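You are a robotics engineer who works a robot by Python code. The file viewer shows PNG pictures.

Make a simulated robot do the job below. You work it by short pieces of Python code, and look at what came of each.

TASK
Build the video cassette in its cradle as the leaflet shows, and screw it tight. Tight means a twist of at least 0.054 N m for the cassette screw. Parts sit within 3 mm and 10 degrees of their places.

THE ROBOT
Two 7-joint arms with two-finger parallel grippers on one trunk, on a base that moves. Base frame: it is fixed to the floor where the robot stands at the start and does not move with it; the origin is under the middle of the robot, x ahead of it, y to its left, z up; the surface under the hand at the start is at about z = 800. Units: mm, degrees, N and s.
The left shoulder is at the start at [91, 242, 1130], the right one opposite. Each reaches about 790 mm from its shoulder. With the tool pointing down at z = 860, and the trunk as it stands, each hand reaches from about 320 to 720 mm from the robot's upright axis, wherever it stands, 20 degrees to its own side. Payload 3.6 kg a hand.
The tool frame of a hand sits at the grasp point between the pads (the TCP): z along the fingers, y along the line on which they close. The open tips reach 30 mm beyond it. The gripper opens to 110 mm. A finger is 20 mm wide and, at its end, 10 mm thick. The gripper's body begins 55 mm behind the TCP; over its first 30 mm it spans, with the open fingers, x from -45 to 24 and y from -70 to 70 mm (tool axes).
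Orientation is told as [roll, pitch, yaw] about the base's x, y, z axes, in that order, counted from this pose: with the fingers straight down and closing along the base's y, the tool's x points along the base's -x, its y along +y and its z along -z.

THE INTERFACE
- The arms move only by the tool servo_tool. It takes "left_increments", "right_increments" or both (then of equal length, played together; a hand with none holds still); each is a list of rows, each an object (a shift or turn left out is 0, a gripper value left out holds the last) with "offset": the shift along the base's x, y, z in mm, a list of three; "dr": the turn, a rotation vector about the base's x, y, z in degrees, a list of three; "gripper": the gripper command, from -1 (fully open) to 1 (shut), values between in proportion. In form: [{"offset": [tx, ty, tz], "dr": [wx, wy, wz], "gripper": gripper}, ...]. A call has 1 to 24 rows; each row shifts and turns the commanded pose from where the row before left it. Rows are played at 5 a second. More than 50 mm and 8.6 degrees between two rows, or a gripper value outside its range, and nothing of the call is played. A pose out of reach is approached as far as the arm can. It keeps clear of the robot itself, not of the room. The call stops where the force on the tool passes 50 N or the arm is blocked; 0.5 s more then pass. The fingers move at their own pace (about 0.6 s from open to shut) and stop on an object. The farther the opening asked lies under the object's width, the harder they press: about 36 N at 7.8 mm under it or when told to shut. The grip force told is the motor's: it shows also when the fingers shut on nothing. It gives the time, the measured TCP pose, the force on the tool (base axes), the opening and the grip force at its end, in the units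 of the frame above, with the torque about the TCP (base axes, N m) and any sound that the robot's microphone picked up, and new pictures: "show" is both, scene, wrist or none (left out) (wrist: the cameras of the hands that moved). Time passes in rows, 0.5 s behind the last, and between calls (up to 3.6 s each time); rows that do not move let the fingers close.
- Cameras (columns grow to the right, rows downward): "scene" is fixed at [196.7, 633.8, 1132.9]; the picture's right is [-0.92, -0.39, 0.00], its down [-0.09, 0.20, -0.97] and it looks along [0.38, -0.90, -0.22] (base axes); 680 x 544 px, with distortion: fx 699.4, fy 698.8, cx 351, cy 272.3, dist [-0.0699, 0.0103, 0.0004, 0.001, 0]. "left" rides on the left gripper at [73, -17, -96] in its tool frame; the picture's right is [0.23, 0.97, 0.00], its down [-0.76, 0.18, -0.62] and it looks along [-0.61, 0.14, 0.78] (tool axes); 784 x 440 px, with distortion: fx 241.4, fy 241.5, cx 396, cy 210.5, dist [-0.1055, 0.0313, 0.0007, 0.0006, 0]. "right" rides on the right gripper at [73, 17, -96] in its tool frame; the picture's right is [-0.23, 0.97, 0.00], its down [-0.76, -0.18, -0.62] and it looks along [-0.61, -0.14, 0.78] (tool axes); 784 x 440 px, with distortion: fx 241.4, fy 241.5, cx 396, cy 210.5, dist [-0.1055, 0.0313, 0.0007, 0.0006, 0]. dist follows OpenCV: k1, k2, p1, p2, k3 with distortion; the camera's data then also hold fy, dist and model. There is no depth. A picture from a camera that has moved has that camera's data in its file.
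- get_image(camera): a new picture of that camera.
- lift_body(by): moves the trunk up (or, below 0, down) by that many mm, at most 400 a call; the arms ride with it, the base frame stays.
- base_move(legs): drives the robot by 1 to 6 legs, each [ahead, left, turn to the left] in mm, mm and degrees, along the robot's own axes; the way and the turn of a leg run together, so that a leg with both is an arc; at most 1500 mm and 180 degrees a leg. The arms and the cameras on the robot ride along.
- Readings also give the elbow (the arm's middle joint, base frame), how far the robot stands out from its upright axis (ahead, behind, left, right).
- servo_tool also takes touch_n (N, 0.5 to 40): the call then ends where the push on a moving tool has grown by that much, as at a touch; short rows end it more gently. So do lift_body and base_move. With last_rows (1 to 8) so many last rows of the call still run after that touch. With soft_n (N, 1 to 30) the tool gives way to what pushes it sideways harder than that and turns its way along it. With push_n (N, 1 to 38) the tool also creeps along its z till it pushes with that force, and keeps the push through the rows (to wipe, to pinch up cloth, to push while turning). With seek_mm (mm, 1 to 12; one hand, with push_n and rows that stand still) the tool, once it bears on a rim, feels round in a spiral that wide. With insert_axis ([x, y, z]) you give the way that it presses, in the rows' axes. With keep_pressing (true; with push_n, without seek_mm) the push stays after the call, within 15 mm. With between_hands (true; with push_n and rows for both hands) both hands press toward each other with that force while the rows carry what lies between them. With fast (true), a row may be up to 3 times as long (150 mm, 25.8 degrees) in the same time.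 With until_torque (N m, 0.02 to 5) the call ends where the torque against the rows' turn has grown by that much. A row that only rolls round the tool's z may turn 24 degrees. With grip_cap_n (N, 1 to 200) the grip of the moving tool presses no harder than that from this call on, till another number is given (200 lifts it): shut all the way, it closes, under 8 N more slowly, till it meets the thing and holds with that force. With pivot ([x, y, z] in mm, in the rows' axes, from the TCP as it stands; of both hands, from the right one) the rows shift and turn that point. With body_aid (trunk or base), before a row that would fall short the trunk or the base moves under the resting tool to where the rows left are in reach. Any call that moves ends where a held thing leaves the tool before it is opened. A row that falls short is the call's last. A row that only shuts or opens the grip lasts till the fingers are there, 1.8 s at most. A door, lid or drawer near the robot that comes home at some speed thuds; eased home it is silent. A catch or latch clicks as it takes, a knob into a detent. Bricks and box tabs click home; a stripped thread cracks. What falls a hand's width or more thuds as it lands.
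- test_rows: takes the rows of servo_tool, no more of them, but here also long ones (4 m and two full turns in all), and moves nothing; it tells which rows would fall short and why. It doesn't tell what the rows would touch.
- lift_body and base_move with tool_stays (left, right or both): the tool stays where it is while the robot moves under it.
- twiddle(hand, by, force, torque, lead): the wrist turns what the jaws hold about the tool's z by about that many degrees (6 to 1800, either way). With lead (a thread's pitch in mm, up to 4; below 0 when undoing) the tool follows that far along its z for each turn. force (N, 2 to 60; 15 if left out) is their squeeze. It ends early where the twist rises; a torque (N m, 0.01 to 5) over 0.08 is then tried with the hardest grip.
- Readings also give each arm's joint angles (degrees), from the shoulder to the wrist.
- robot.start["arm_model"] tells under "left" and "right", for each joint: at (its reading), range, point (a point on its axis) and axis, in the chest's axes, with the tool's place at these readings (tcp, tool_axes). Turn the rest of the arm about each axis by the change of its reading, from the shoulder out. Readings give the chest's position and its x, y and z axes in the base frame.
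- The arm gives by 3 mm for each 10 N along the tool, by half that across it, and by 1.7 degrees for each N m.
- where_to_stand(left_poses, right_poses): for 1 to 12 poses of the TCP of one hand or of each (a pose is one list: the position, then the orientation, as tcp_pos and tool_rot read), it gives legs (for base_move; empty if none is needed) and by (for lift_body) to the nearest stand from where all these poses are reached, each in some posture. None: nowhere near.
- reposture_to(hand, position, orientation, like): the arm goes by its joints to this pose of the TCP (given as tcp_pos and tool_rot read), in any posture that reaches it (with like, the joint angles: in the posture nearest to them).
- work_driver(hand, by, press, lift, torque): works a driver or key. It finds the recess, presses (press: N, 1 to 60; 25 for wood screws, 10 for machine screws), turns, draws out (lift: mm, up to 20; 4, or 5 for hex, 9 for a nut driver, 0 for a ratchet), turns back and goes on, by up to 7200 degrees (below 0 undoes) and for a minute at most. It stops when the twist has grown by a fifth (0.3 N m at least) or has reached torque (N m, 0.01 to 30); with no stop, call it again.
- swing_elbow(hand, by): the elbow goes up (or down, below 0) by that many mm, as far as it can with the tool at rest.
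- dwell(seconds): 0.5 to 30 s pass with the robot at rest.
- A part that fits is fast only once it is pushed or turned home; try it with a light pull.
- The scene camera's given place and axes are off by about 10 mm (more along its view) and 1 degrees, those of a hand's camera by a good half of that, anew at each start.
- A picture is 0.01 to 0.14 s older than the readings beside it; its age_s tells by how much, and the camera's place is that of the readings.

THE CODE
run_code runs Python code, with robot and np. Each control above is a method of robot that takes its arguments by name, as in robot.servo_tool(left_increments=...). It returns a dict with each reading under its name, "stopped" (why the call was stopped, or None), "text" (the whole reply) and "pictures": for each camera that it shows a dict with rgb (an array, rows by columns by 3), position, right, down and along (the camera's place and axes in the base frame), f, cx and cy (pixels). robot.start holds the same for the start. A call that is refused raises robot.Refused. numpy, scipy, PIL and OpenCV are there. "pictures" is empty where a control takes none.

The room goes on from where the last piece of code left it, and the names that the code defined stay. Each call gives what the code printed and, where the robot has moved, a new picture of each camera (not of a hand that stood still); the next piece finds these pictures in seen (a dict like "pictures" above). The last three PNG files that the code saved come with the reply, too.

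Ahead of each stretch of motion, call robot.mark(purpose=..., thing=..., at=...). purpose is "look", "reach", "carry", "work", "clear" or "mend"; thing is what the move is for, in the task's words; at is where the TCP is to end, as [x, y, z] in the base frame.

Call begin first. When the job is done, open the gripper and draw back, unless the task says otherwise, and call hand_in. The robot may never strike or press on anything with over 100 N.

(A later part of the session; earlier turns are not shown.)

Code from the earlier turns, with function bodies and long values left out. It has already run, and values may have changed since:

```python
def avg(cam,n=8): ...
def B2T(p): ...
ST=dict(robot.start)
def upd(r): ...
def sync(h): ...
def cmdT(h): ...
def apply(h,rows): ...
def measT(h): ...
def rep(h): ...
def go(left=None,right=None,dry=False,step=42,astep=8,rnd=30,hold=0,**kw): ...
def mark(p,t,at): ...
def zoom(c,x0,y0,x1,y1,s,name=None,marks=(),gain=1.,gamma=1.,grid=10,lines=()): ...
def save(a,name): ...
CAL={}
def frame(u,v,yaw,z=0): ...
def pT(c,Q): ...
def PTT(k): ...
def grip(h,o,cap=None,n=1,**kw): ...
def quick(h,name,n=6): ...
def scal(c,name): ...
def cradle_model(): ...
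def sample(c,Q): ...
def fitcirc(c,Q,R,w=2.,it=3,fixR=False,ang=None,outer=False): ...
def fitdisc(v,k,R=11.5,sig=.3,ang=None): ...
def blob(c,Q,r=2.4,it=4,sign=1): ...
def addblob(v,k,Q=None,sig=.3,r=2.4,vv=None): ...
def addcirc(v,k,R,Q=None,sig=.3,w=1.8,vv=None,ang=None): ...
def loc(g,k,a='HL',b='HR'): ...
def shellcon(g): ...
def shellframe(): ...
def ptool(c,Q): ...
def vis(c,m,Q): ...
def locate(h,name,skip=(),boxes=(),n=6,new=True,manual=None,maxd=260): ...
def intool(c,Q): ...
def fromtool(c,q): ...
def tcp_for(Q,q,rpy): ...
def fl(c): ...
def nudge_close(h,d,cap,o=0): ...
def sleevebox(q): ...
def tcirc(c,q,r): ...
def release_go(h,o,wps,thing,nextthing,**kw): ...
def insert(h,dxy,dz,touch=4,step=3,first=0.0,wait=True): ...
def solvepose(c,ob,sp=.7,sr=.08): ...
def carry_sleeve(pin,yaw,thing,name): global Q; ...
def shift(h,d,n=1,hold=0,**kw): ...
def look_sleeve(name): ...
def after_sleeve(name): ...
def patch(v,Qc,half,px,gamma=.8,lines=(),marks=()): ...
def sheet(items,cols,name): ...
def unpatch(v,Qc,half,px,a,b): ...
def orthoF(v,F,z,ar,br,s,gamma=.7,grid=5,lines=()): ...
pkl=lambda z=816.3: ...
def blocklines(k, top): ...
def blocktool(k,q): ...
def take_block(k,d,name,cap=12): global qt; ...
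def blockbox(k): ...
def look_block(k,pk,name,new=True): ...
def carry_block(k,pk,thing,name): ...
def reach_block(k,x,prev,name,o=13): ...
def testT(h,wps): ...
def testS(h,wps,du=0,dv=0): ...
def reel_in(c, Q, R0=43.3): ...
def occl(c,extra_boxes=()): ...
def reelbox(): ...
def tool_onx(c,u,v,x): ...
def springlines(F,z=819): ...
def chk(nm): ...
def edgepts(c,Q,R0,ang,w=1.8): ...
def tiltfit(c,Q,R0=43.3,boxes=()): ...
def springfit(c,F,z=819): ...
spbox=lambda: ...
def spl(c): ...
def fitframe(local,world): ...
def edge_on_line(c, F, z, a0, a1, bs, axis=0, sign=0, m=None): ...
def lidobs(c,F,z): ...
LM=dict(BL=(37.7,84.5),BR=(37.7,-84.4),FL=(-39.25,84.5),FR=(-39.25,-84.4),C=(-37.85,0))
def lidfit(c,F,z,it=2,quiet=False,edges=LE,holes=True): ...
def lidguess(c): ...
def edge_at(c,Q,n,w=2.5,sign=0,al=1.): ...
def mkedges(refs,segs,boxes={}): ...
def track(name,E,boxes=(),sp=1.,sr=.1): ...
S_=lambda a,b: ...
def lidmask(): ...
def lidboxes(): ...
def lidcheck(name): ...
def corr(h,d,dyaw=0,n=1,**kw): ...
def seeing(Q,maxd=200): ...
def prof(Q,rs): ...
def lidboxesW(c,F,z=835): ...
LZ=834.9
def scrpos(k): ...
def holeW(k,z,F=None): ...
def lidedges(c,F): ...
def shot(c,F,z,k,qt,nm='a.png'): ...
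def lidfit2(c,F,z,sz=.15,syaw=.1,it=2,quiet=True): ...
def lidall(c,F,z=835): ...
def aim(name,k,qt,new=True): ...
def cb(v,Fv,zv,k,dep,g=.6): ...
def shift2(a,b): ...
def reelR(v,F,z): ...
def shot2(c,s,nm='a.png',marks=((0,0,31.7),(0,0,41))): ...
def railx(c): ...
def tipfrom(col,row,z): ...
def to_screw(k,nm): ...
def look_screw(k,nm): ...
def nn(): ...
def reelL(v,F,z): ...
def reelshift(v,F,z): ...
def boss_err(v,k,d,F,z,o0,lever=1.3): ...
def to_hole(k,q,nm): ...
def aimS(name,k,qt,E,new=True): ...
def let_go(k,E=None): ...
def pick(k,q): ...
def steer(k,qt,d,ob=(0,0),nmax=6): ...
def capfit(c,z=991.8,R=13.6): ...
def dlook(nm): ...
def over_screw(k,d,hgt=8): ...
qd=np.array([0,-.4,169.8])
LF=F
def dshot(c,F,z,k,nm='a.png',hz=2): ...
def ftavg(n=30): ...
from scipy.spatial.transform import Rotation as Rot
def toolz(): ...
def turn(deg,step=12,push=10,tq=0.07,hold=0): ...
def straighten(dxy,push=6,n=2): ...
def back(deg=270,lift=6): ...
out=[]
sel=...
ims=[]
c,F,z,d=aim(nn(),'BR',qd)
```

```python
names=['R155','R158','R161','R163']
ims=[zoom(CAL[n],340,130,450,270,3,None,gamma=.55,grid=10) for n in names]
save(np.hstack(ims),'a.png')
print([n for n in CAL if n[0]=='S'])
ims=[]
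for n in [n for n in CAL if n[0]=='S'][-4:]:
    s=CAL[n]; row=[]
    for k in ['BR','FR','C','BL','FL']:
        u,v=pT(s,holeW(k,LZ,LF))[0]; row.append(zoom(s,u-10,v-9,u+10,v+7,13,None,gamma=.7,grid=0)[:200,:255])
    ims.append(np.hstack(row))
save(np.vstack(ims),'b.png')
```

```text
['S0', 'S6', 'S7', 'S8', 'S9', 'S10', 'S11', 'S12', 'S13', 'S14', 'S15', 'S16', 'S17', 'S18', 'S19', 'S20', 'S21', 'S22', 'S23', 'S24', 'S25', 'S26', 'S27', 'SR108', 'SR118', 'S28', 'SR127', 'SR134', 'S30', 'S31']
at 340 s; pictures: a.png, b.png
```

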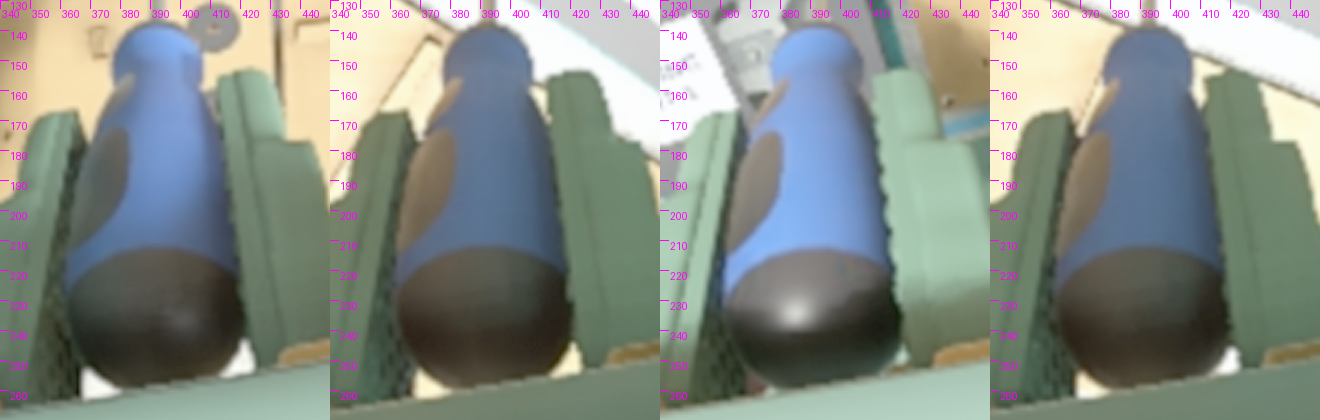

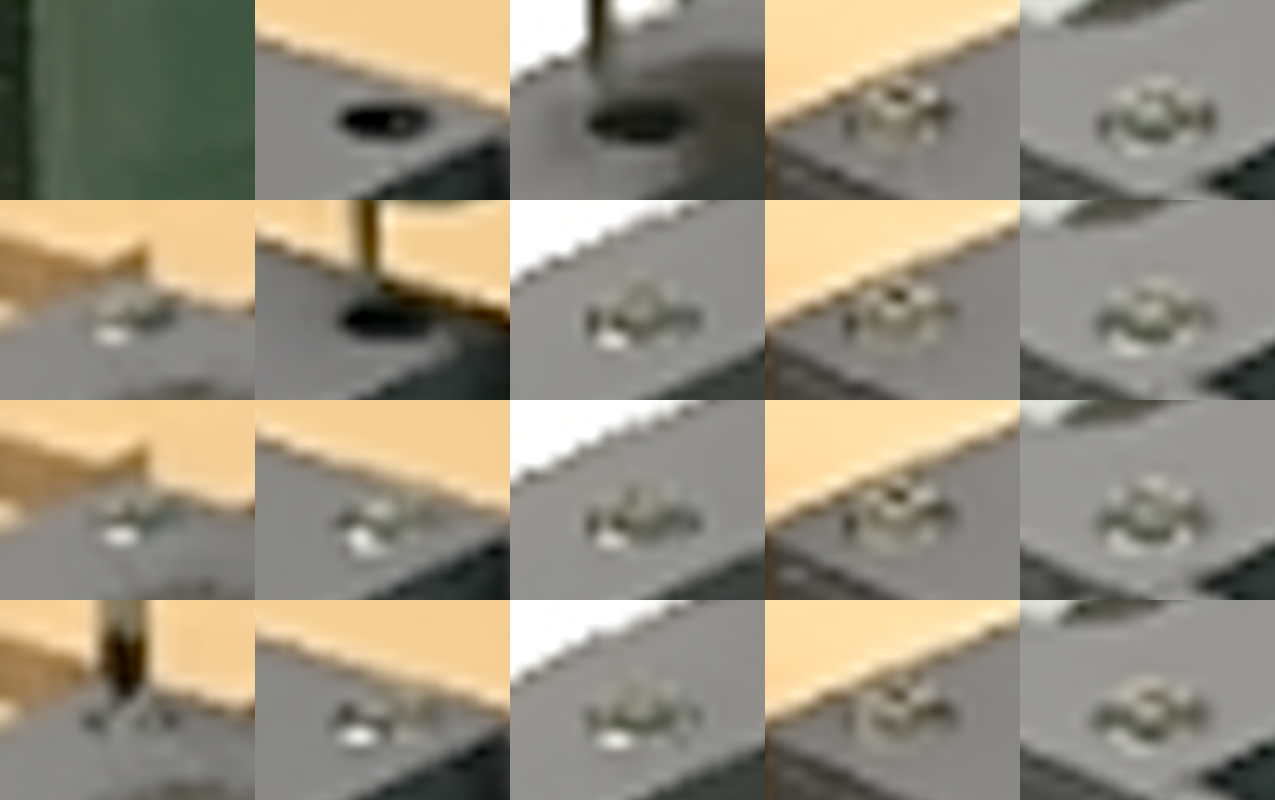

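```python
r=shift('right',(-0.3,-0.25,0),n=1,hold=2,push_n=3)
sync('right')
r=turn(48,8,4,0.06)
c,F,z,d=aim(nn(),'BR',qd); dshot(c,F,z,'BR',hz=0)
```

```text
right meas [ 537.8   78.  1003.4] [ 0.   0.5 35.6] cmd [ 539.1   78.1 1006.3] [ 0.   0.7 35.8] F [ 0.1 -0.2  4.5] open 25.2 grip 36.2 q [123.9, 18.8, -101.1, 114.3, -99.6, 94.1, -152.4]
  >> right joints allow a turn about the tool's z of: [310.0, -60.0]
J7 -152.4 -> -105.5 dt 1.6 pose [ 537.7   78.7 1005.3] [ -0.5   0.7 -12.2] F [ 0.1 -0.5  4.6] T [0.0, 0.06, 0.0] [310.0, -60.0]
R164 pose [ 538.57   78.45 1004.83] [ -0.46   0.69 -12.22] vs reading [ 0.79 -0.01  0.21] [-0.01 -0.05 -0.03] n 12 res 0.09
lid [502.51 163.66  -1.18 835.2 ] n 43 res 0.1
    BR tip to hole [2.26 1.35] tip over lid top -0.15
at 342 s; pictures: scene, right, a.png
```

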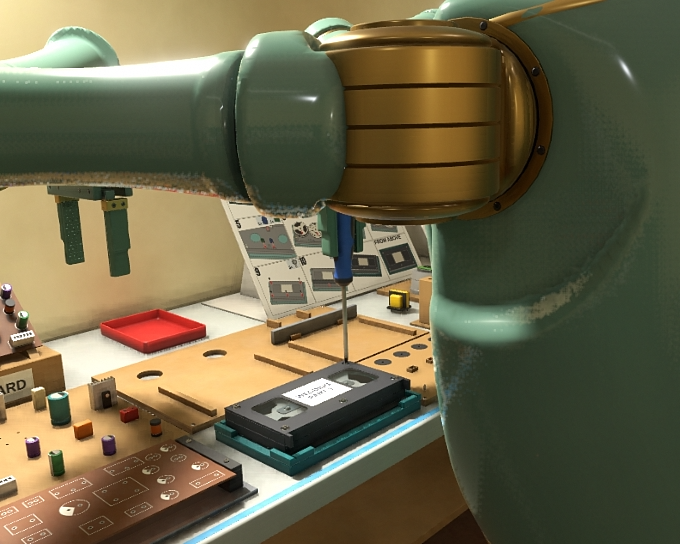

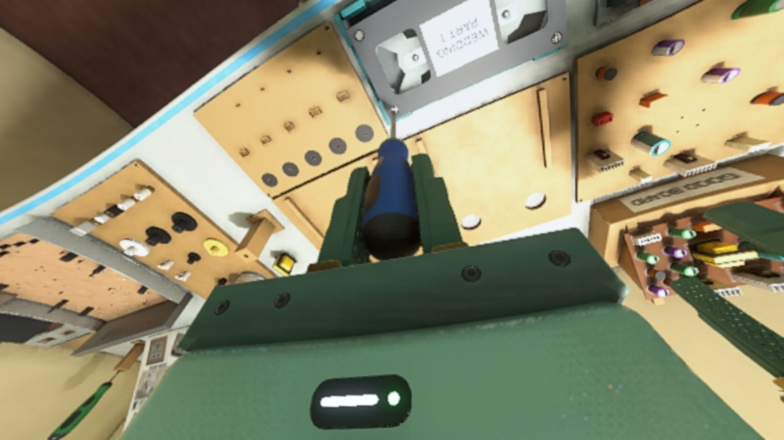

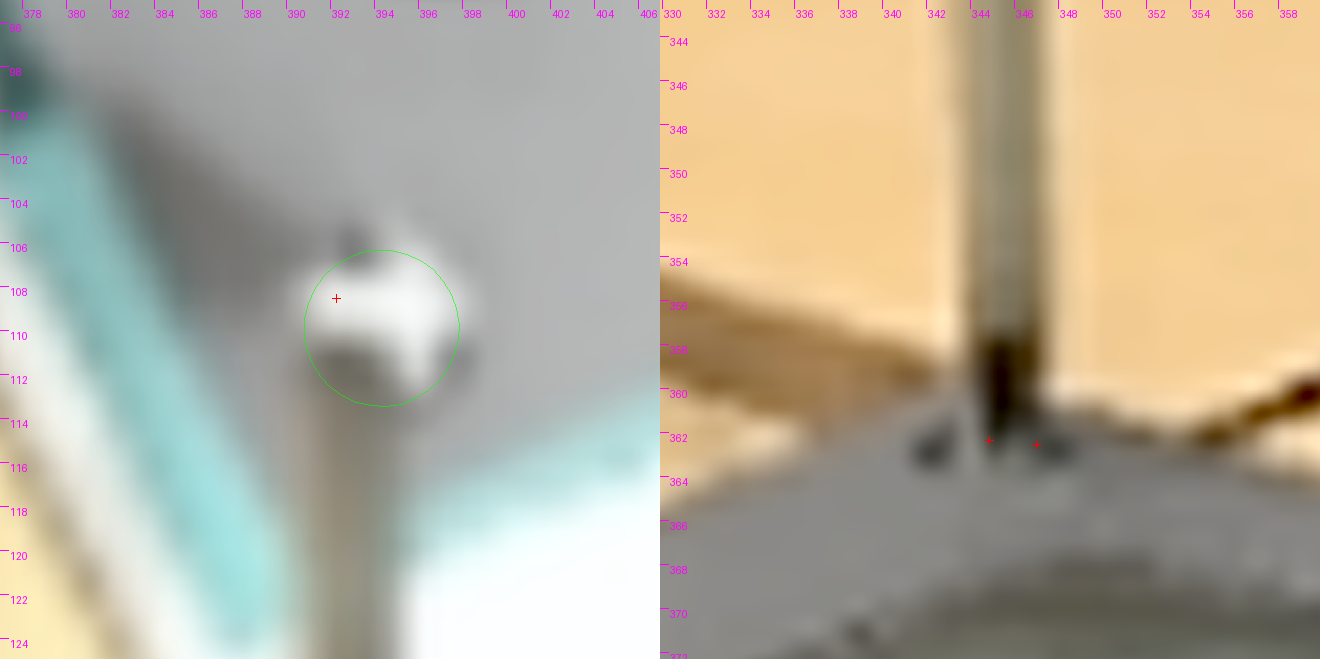

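```python
c3=CAL['R163']; H3=holeW('BR',834.89+2.3,frame(502.67,163.15,-1.04)) if True else None
print(H3, intool(c3,H3+np.array([.3,.3,0])).round(2))
qd0=qd.copy() if hasattr(qd,'copy') else list(qd)
qd=intool(c3,H3+np.array([.3,.3,0])); 
sync('right')
p,_=cmdT('right')
r=go(right=[((p[0],p[1],1008.5),None,None),((539.2,78.1,1008.5),(0,.7,33),None)],astep=8,rnd=1)
c,F,z,d=aim(nn(),'BR',qd); dshot(c,F,z,'BR',hz=0)
```

```text
[538.8318935   78.07963231 837.19      ] [ -1.9    0.2  169.06]
  >> right joints allow a turn about the tool's z of: [360.0, -20.0]
right meas [ 538.8   77.6 1005.9] [ 0.   0.3 33. ] cmd [ 539.2   78.1 1008.5] [ 0.   0.7 33. ] F [0.3 0.3 0.1] open 25.2 grip 35.5 q [124.1, 19.0, -101.1, 114.1, -99.4, 94.2, -150.2]
R165 pose [ 539.37   77.44 1006.41] [-1.000e-02  3.500e-01  3.303e+01] vs reading [ 0.16 -0.16 -0.18] [-0.02 -0.01 -0.01] n 9 res 0.17
lid [502.52 163.4   -1.11 834.67] n 56 res 0.17
    BR tip to hole [-1.44  0.22] tip over lid top 2.68
at 344 s; pictures: scene, right, a.png
```

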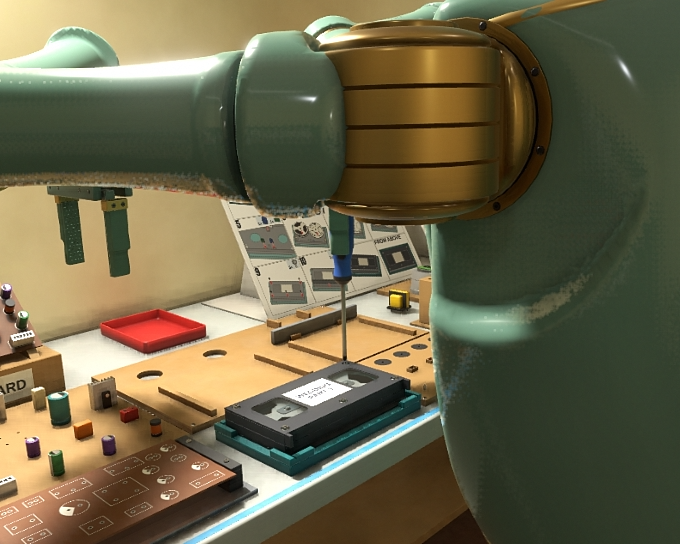

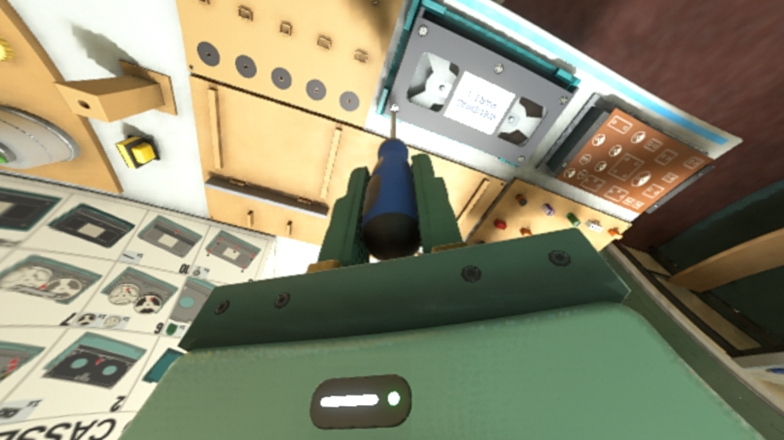

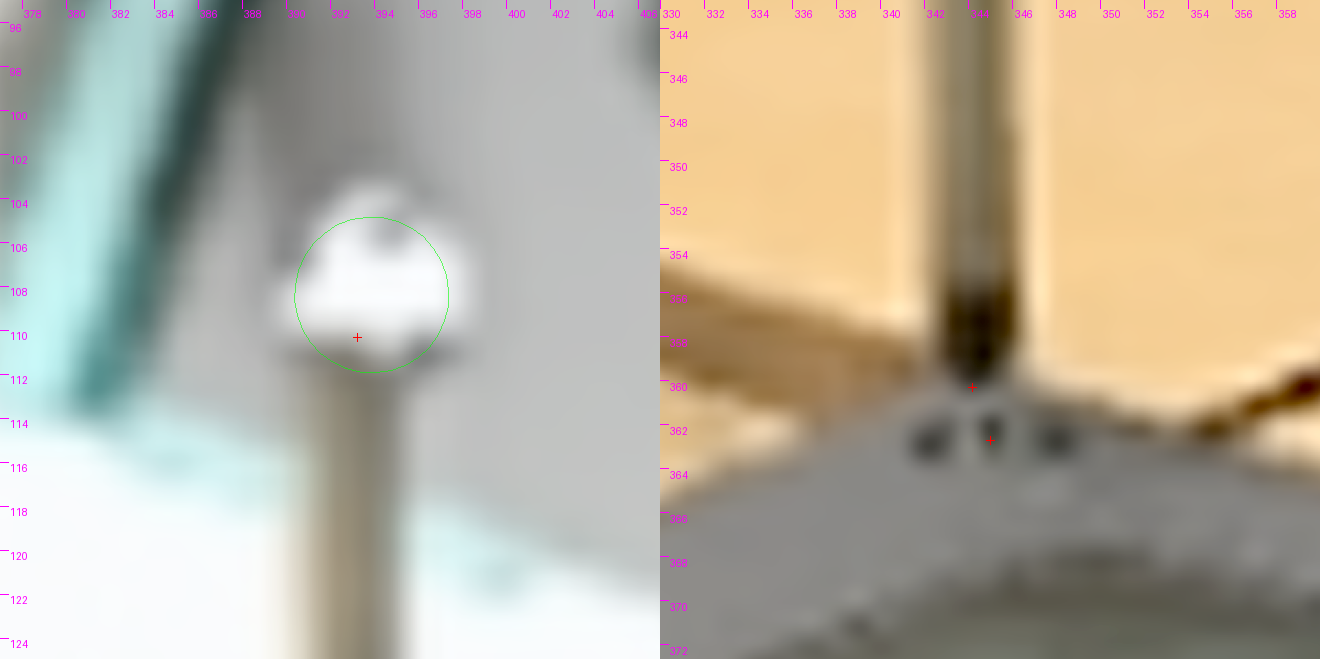

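```python
r=shift('right',(-1.0,0.5,0),n=1,hold=0)
r=shift('right',(0,0,0),n=1,hold=2,push_n=4)
c,F,z,d=aim(nn(),'BR',qd); dshot(c,F,z,'BR',hz=0)
```

```text
right meas [ 538.7   78.4 1004.2] [ 0.   0.3 32.9] cmd [ 538.4   77.9 1006.4] [-0.   0.3 33. ] F [-0.  -0.2 -0.5] open 25.2 grip 36.5 q [124.0, 19.0, -101.1, 114.3, -99.5, 94.1, -149.9]
right meas [ 537.5   77.5 1003.2] [ 0.2  0.4 32.9] cmd [ 538.4   77.9 1006.4] [-0.   0.3 33. ] F [-0.7 -0.1  4.1] open 25.2 grip 35.6 q [123.9, 18.9, -101.2, 114.3, -99.6, 94.0, -149.8]
R166 pose [ 538.17   77.55 1003.6 ] [ 0.15  0.4  32.93] vs reading [ 0.29 -0.05  0.05] [-0.01 -0.02 -0.01] n 8 res 0.12
lid [502.37 163.37  -1.15 834.55] n 57 res 0.2
    BR tip to hole [-0.04 -0.24] tip over lid top -0.02
at 345 s; pictures: scene, a.png
```

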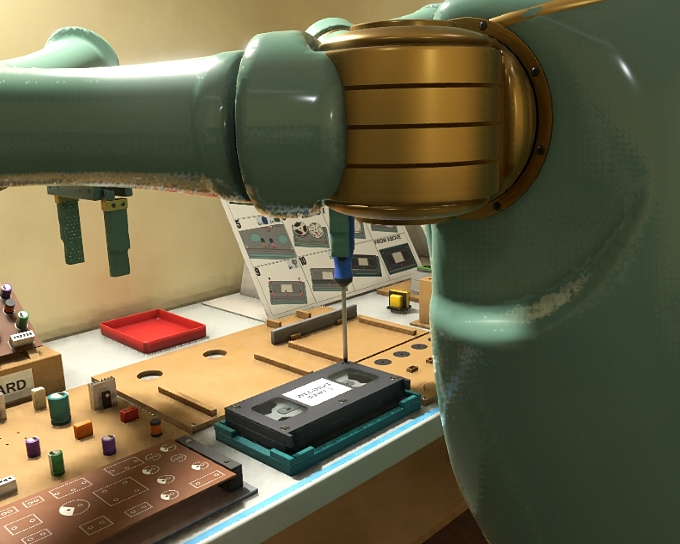

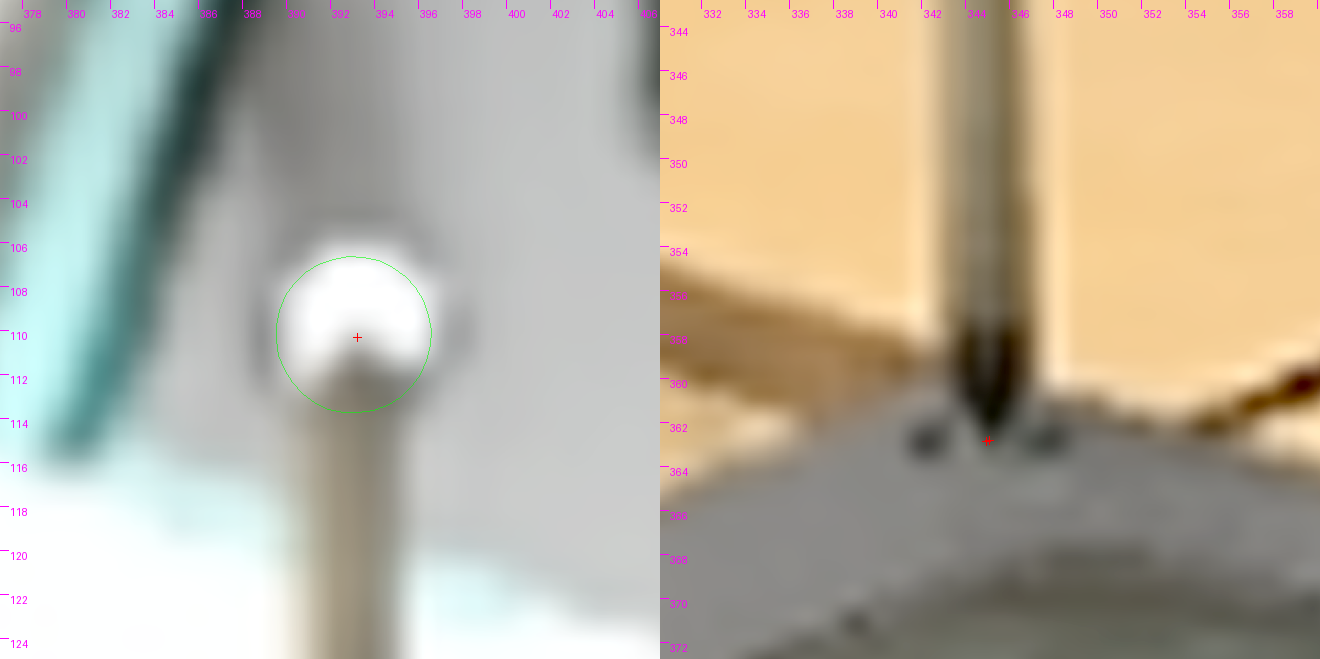

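```python
def toolR():
    return Rot.from_euler('xyz',ST['right_tool_rot'],degrees=True).as_matrix()@np.diag([-1,1,-1])
SC=[]
def scm(k,show=None,n=10):
    s=scal(avg('scene',n),'S31'); SC.append(s['rgb']); im=s['rgb'].astype(float)
    u,v=pT(s,holeW(k,LZ,LF))[0]; u0=int(round(u)); v0=int(round(v))
    uh,vh=pT(s,holeW(k,LZ+78,LF))[0]; a=int(round(uh)); b=int(round(vh))
    bl=(im[...,2]-im[...,0]); col=bl[b-14:b+14,a-3:a+4].mean(1)
    g=np.diff(col); i=np.argmin(g[2:-2])+2; w=np.clip(-g[i-2:i+3],0,None); rowh=b-14+.5+(w*np.arange(i-2,i+3)).sum()/w.sum()
    gr=im[v0-10:v0+2,u0-4:u0+5].mean(2); w=np.clip(55-gr,0,None)
    yy,xx=np.mgrid[v0-10:v0+2,u0-4:u0+5]
    print('   scene: handle row %.2f (ref %.1f) dark centroid (%.2f,%.2f) mass %.0f  hole (%.2f,%.2f)'%(rowh,vh,(w*xx).sum()/max(w.sum(),1e-6),(w*yy).sum()/max(w.sum(),1e-6),w.sum(),u,v))
    return zoom(s,u-8,v-12,u+8,v+5,16,None,gamma=.7,grid=2)[:270,:255]
def turnp(deg,step=6,push=6,tq=0.06,hold=0):
    n=int(round(abs(deg)/step)); rows=[{'dr':[0,0,float(-deg/n)]}]*n+[{}]*hold; kw={}
    if tq: kw['until_torque']=tq
    y0=ST['right_joint angles'][6]; t0=ST['time']
    r=upd(robot.servo_tool(right_increments=rows,push_n=push,pivot=[float(x) for x in toolR()@np.array(qd)],**kw))
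    for l in r['text'].split('\n'):
        if any(w in l for w in('sound','heard','click','crack','stopped')): print('  >>',l)
    if r['stopped']: print('STOPPED',r['stopped'])
    sync('right'); p,rr=measT('right')
    print('J7',y0,'->',ST['right_joint angles'][6],'dt',round(ST['time']-t0,1),'pose',p.round(1),rr.round(1),'F',B2T(ST['right_ft_force']).round(1),'T',ST['right_torque']); return r
ims=[scm('BR')]
for i in range(2):
    r=turnp(24,6,6,0.06); ims.append(scm('BR'))
    if r['stopped']: break
save(np.hstack(ims),'b.png')
c,F,z,d=aim(nn(),'BR',qd); dshot(c,F,z,'BR',hz=0)
```

```text
scene: handle row 290.47 (ref 301.2) dark centroid (345.12,360.13) mass 525  hole (345.08,362.64)
J7 -149.8 -> -126.1 dt 1.3 pose [ 539.    78.9 1005.5] [-0.2  0.5  8.9] F [-1.  -0.   4.6] T [-0.04, 0.14, 0.03]
   scene: handle row 290.53 (ref 301.2) dark centroid (345.15,360.04) mass 439  hole (345.08,362.64)
J7 -126.1 -> -102.1 dt 1.2 pose [ 536.8   78.2 1004. ] [  0.    0.1 -15. ] F [-0.4  0.1  7. ] T [-0.04, 0.08, -0.03]
   scene: handle row 290.45 (ref 301.2) dark centroid (345.20,359.92) mass 557  hole (345.08,362.64)
R167 pose [ 537.45   77.74 1003.84] [  0.03   0.17 -14.89] vs reading [ 0.28 -0.01  0.07] [-0.01 -0.02  0.01] n 12 res 0.05
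lid [502.61 162.65  -1.13 834.87] n 41 res 0.15
    BR tip to hole [-0.26 -0.15] tip over lid top -0.1
at 348 s; pictures: scene, right, b.png, a.png
```

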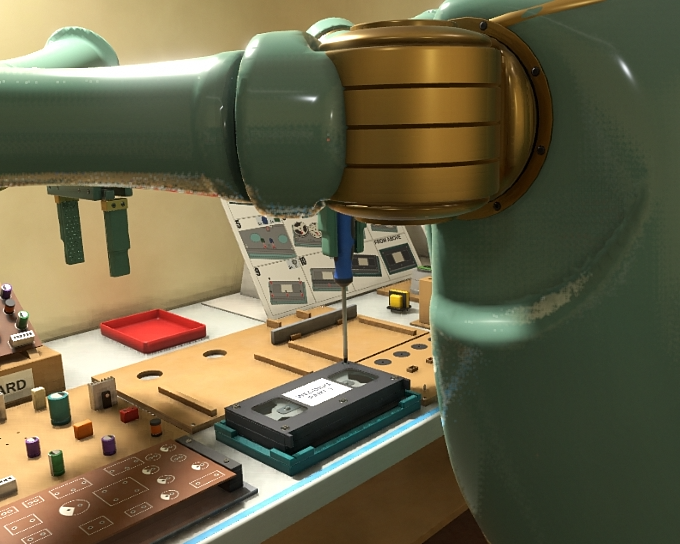

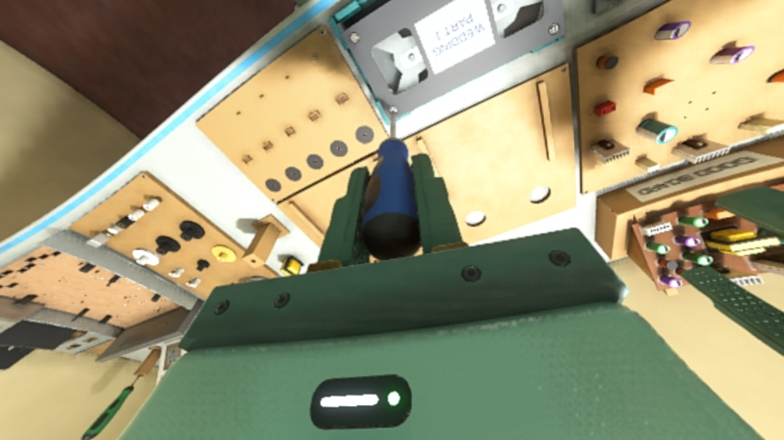

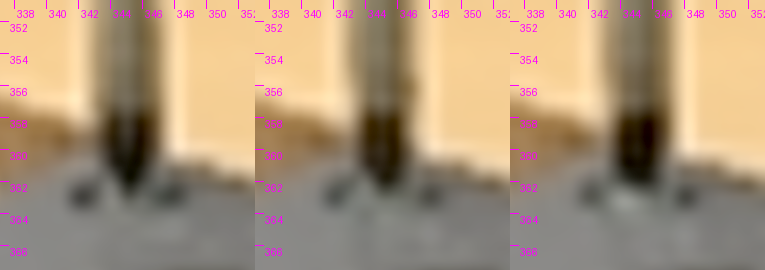

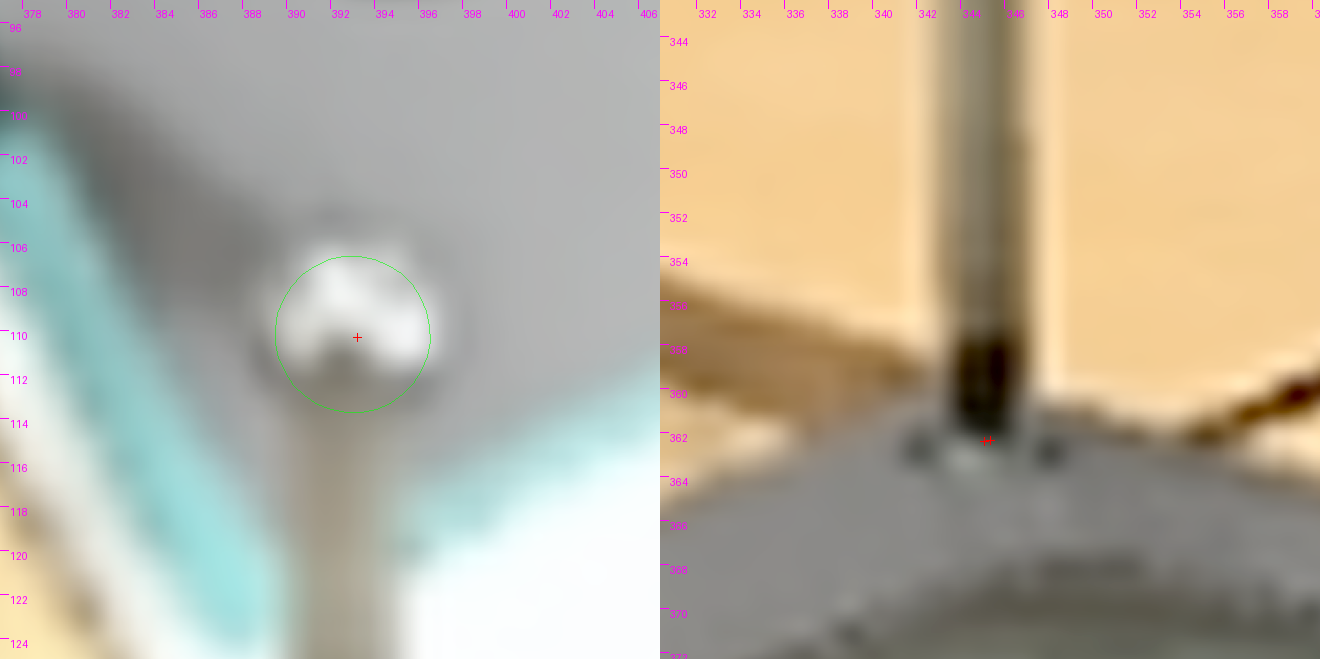

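```python
for i in range(3):
    r=turnp(24,6,8,0.06); ims.append(scm('BR'))
    if r['stopped']: break
save(np.vstack([np.hstack(ims[:3]),np.hstack((ims[3:]+[ims[0]*0]*3)[:3])]),'b.png')
c,F,z,d=aim(nn(),'BR',qd); dshot(c,F,z,'BR',hz=0)
```

```text
J7 -102.1 -> -78.7 dt 1.2 pose [ 537.1   78.7 1003.8] [  0.1   0.4 -38.6] F [-0.4 -0.   6.4] T [-0.01, 0.07, -0.04]
   scene: handle row 290.48 (ref 301.2) dark centroid (345.33,360.45) mass 429  hole (345.08,362.64)
J7 -78.7 -> -54.8 dt 1.3 pose [ 537.2   79.1 1003.7] [ -0.1   0.3 -62.9] F [-1.6 -1.2  5.4] T [-0.02, 0.07, 0.03]
   scene: handle row 290.41 (ref 301.2) dark centroid (345.13,360.26) mass 535  hole (345.08,362.64)
J7 -54.8 -> -30.9 dt 1.3 pose [ 538.2   78.9 1000.8] [ -0.1   0.3 -87.2] F [-0.7 -1.   6.4] T [-0.02, 0.14, -0.01]
   scene: handle row 290.54 (ref 301.2) dark centroid (345.40,361.42) mass 414  hole (345.08,362.64)
R168 pose [ 539.07   78.19 1001.01] [ -0.12   0.29 -87.11] vs reading [-0.08 -0.33  0.1 ] [-0.01  0.01 -0.01] n 13 res 0.12
lid [502.2  162.75  -1.16 834.92] n 24 res 0.07
    BR tip to hole [-0.76  0.46] tip over lid top -2.98
at 352 s; pictures: scene, right, b.png, a.png
```

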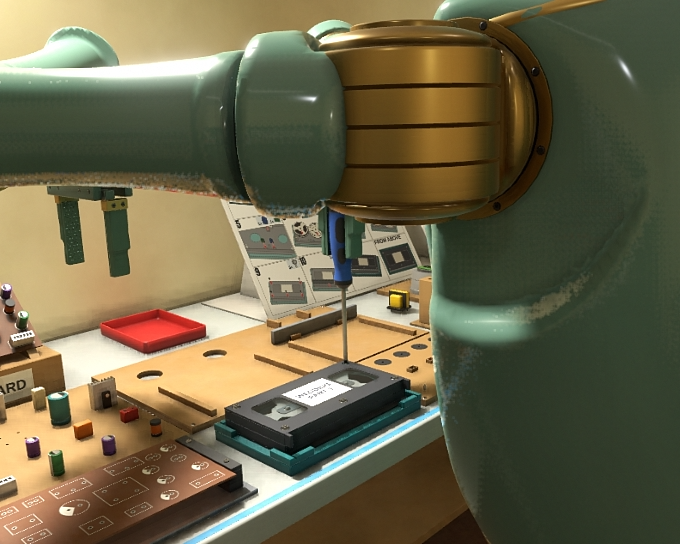

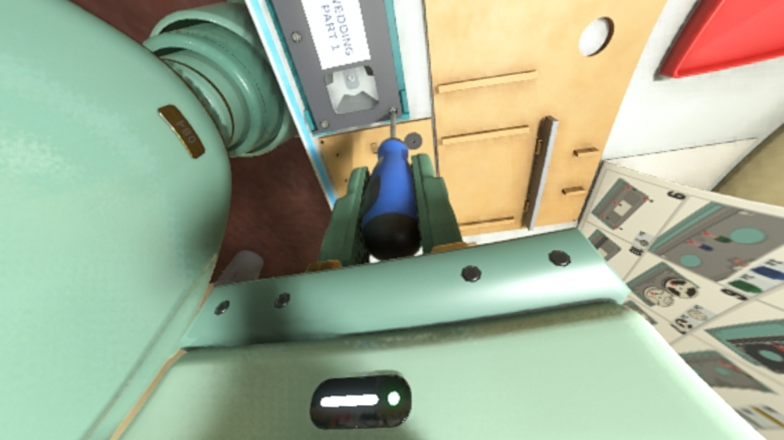

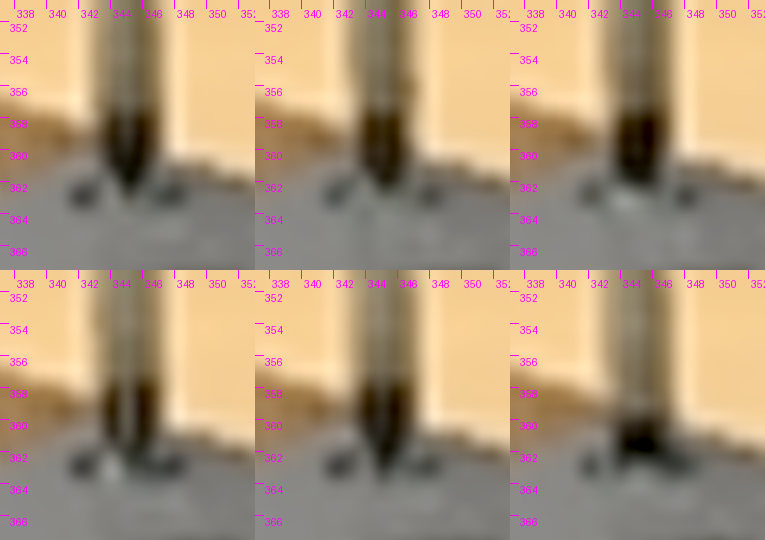

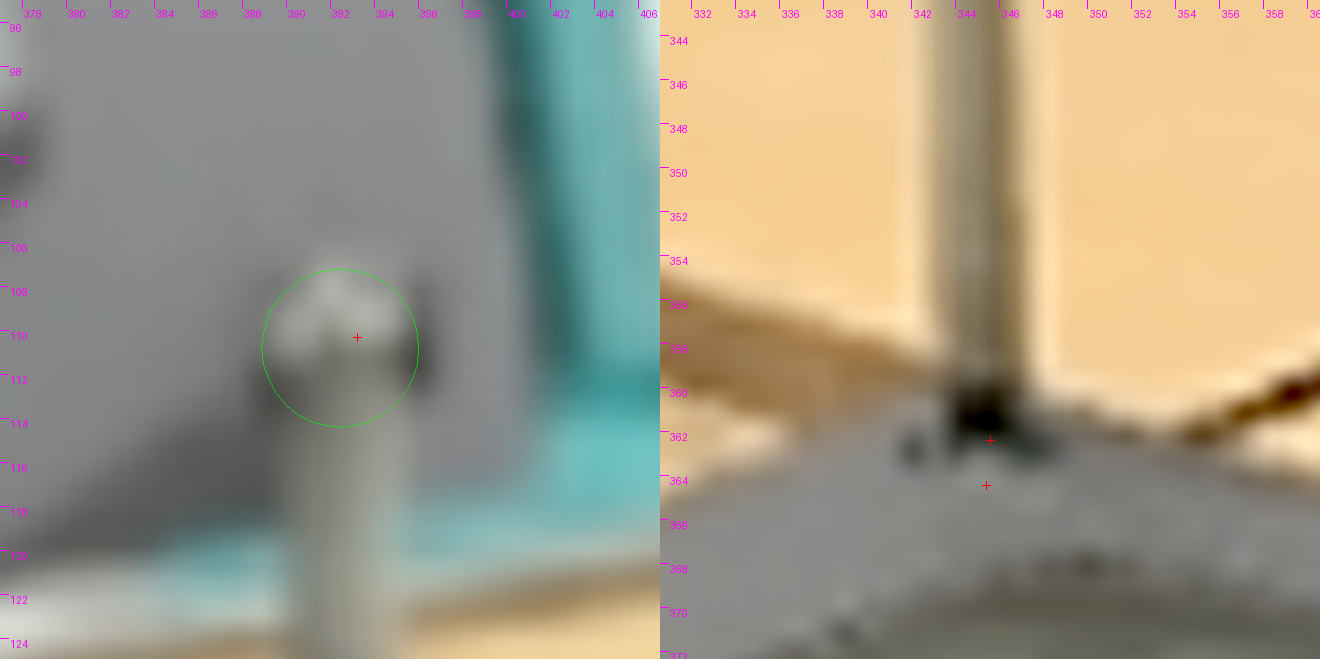

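```python
q=intool(c,holeW('BR',z-3,F)); print(q.round(2)); qd=np.array([q[0],q[1],169.06])
r=turnp(144,6,15,0.06); print(r['text'][:400]); scm('BR')
c,F,z,d=aim(nn(),'BR',qd); dshot(c,F,z,'BR',hz=0)
```

```text
[ -1.4   -0.54 169.09]
J7 -30.9 -> 107.1 dt 5.2 pose [ 537.1   78.3 1000.7] [  0.    0.5 129.1] F [-0.9 -0.3 13.4] T [0.05, 0.03, 0.0]
time: 356.9
left_tcp_pos: [781.5, 47.9, 999.9]
left_tool_rot: [0.1, -0.2, -108.5]
left_ft_force: [0.2, 0.3, -0.2]
left_torque: [-0.02, -0.01, -0.01]
left_opening: 94.3
left_finger_force: 0.0
left_joint angles: [101.2, 30.5, -78.9, 79.6, 132.0, -125.4, 2.8]
left_elbow: [641.3, 297.7, 1139.6]
right_tcp_pos: [534.5, -94.3, 1000.7]
right_tool_rot: [0.0, 0.5, 110.8]
right_ft_force: [-0.9, 0.0, 13.4]
ri
   scene: handle row 290.80 (ref 301.2) dark centroid (345.21,361.64) mass 493  hole (345.08,362.64)
R169 pose [ 537.53   78.14 1001.42] [-5.0000e-02  5.3000e-01  1.2913e+02] vs reading [ 0.13 -0.    0.  ] [-0.   -0.01  0.  ] n 12 res 0.13
lid [502.25 163.63  -1.11 834.9 ] n 1 res 0.0
    BR tip to hole [0.13 0.07] tip over lid top -2.55
at 357 s; pictures: scene, right, a.png
```

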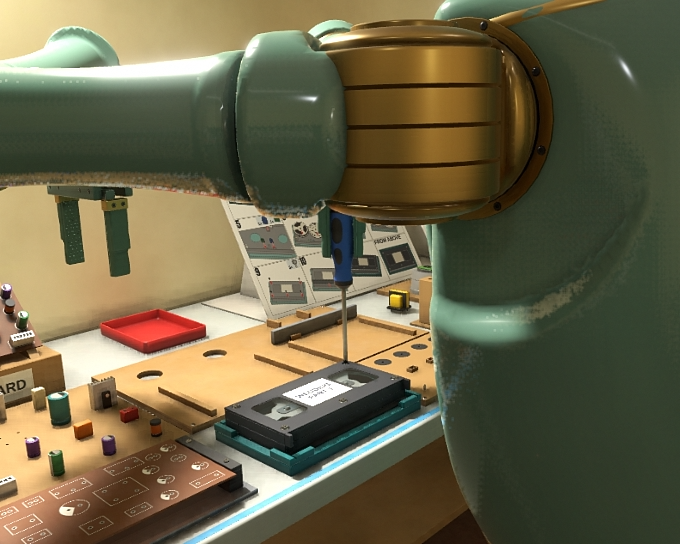

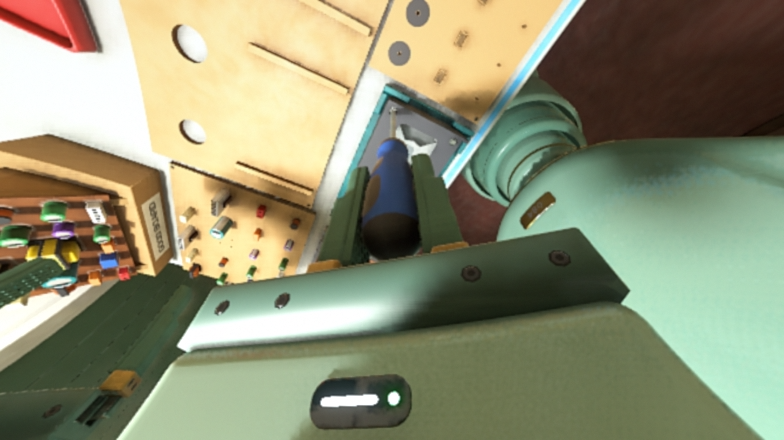

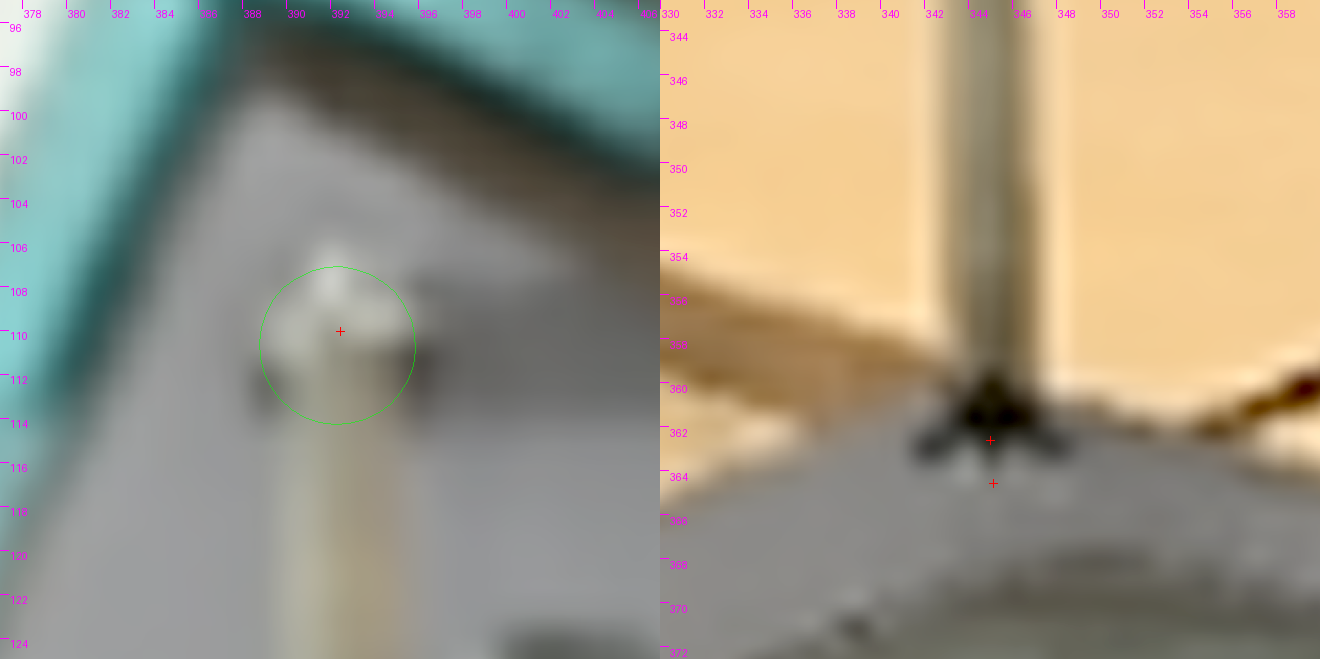

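```python
r=turnp(54,6,12,0.06); scm('BR')
def backp(deg=270,lift=9):
    n=int(np.ceil(deg/22.6)); 
    # the hand rolls round its own z; a small shift brings the tip back over the screw
    a=toolz(); R0=toolR(); q=np.array(qd); Rn=Rot.from_rotvec(np.radians(-a*deg)).as_matrix()@R0; dp=R0@q-Rn@q
    rows=[{'offset':[0,0,lift/2]}]*2+[{'dr':[float(x) for x in -a*deg/n]}]*n+[{'offset':[float(dp[0]),float(dp[1]),0]}]
    r=upd(robot.servo_tool(right_increments=rows)); apply('right',rows)
    if r['stopped']: print('STOPPED',r['stopped'])
    rep('right'); return r
if not r['stopped']:
    backp(270,9); scm('BR')
c,F,z,d=aim(nn(),'BR',qd); dshot(c,F,z,'BR',hz=0)
```

```text
J7 107.1 -> 156.4 dt 2.2 pose [ 536.7   78.6 1000.5] [-0.2  0.4 74.9] F [ 0.5 -0.  11.3] T [-0.15, -0.04, 0.03]
   scene: handle row 290.58 (ref 301.2) dark centroid (345.59,361.71) mass 404  hole (345.08,362.64)
right meas [ 537.2   81.2 1004.6] [ -0.3   0.  -15.1] cmd [ 536.3   80.7 1009.5] [ -0.4  -0.2 -15.1] F [ 0.5  0.3 -1.2] open 25.1 grip 36.0 q [123.3, 18.6, -100.2, 114.3, -100.7, 95.1, -101.4]
   scene: handle row 290.52 (ref 301.2) dark centroid (344.91,359.19) mass 499  hole (345.08,362.64)
R170 pose [ 538.09   80.55 1004.79] [ -0.25  -0.04 -15.06] vs reading [ 0.62 -0.01  0.16] [-0.01 -0.04 -0.01] n 12 res 0.14
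lid [502.84 163.62  -1.1  834.67] n 41 res 0.1
    BR tip to hole [-0.31 -0.42] tip over lid top 1.07
at 363 s; pictures: scene, right, a.png
```

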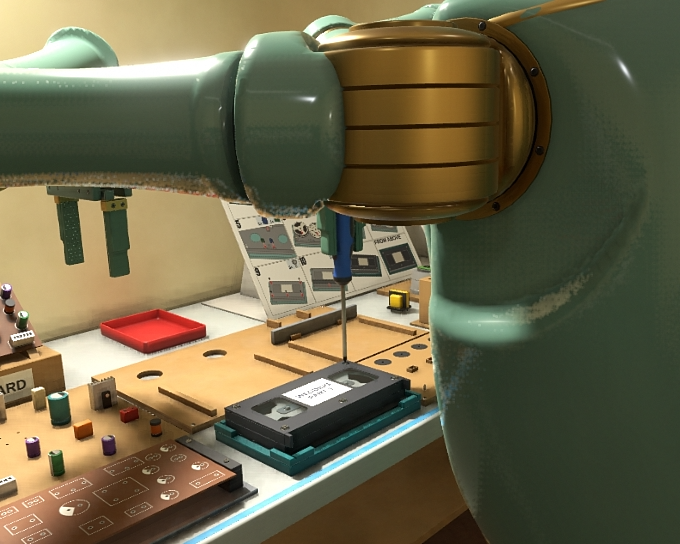

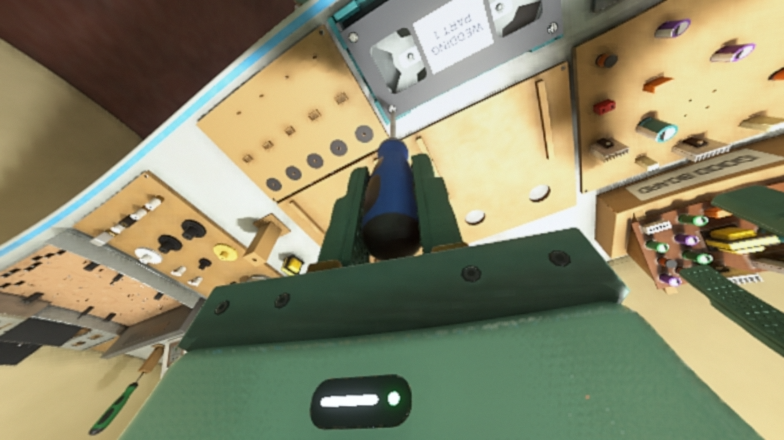

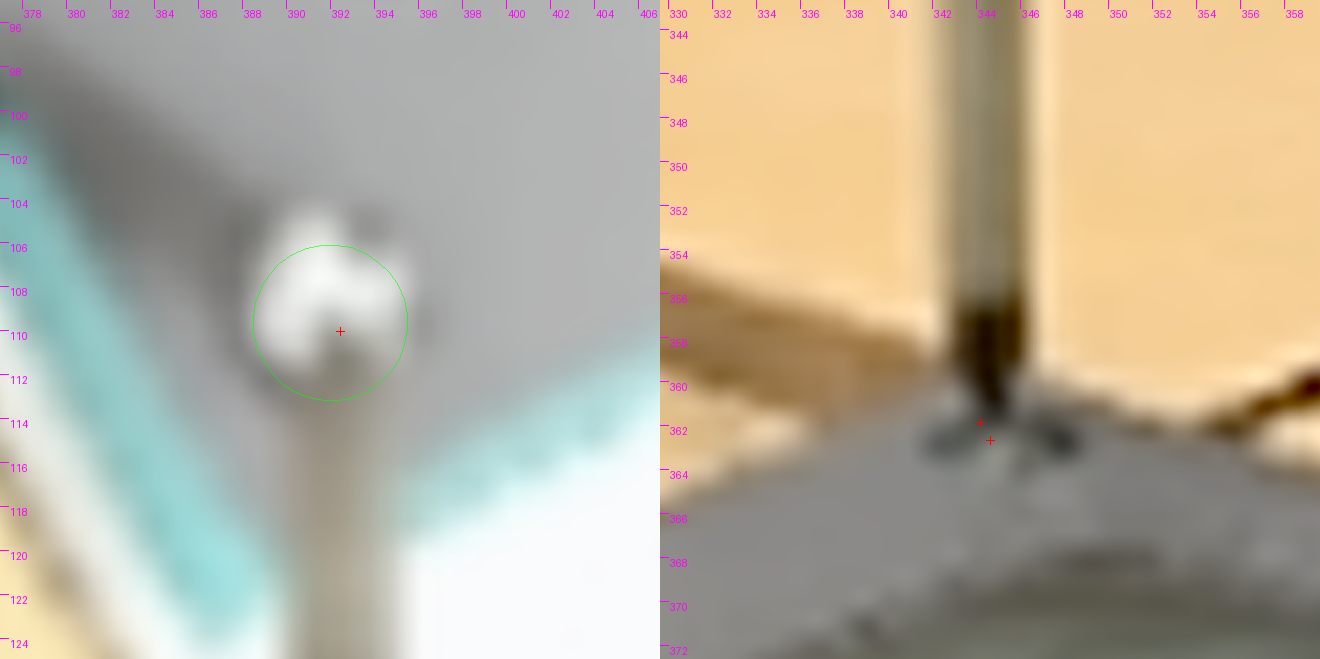

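```python
r=shift('right',(0,-0.3,0),n=1,hold=2,push_n=6); sync('right'); ims=[scm('BR')]
c,F,z,d=aim(nn(),'BR',qd); dshot(c,F,z,'BR',hz=0)
```

```text
right meas [ 537.9   80.5 1003. ] [ -0.3  -0.1 -15.3] cmd [ 538.1   80.3 1004.8] [ -0.3  -0.  -15.1] F [ 0.  -1.   6.9] open 25.1 grip 36.1 q [123.1, 18.6, -100.4, 114.2, -100.9, 95.0, -101.4]
   scene: handle row 290.61 (ref 301.2) dark centroid (345.05,360.56) mass 561  hole (345.08,362.64)
R171 pose [ 537.62   80.52 1003.52] [ -0.28  -0.06 -15.16] vs reading [ 0.11 -0.    0.03] [-0.   -0.01  0.  ] n 12 res 0.09
lid [502.61 163.98  -1.15 834.9 ] n 40 res 0.1
    BR tip to hole [-0.17  0.07] tip over lid top -0.43
at 363 s; pictures: scene, a.png
```

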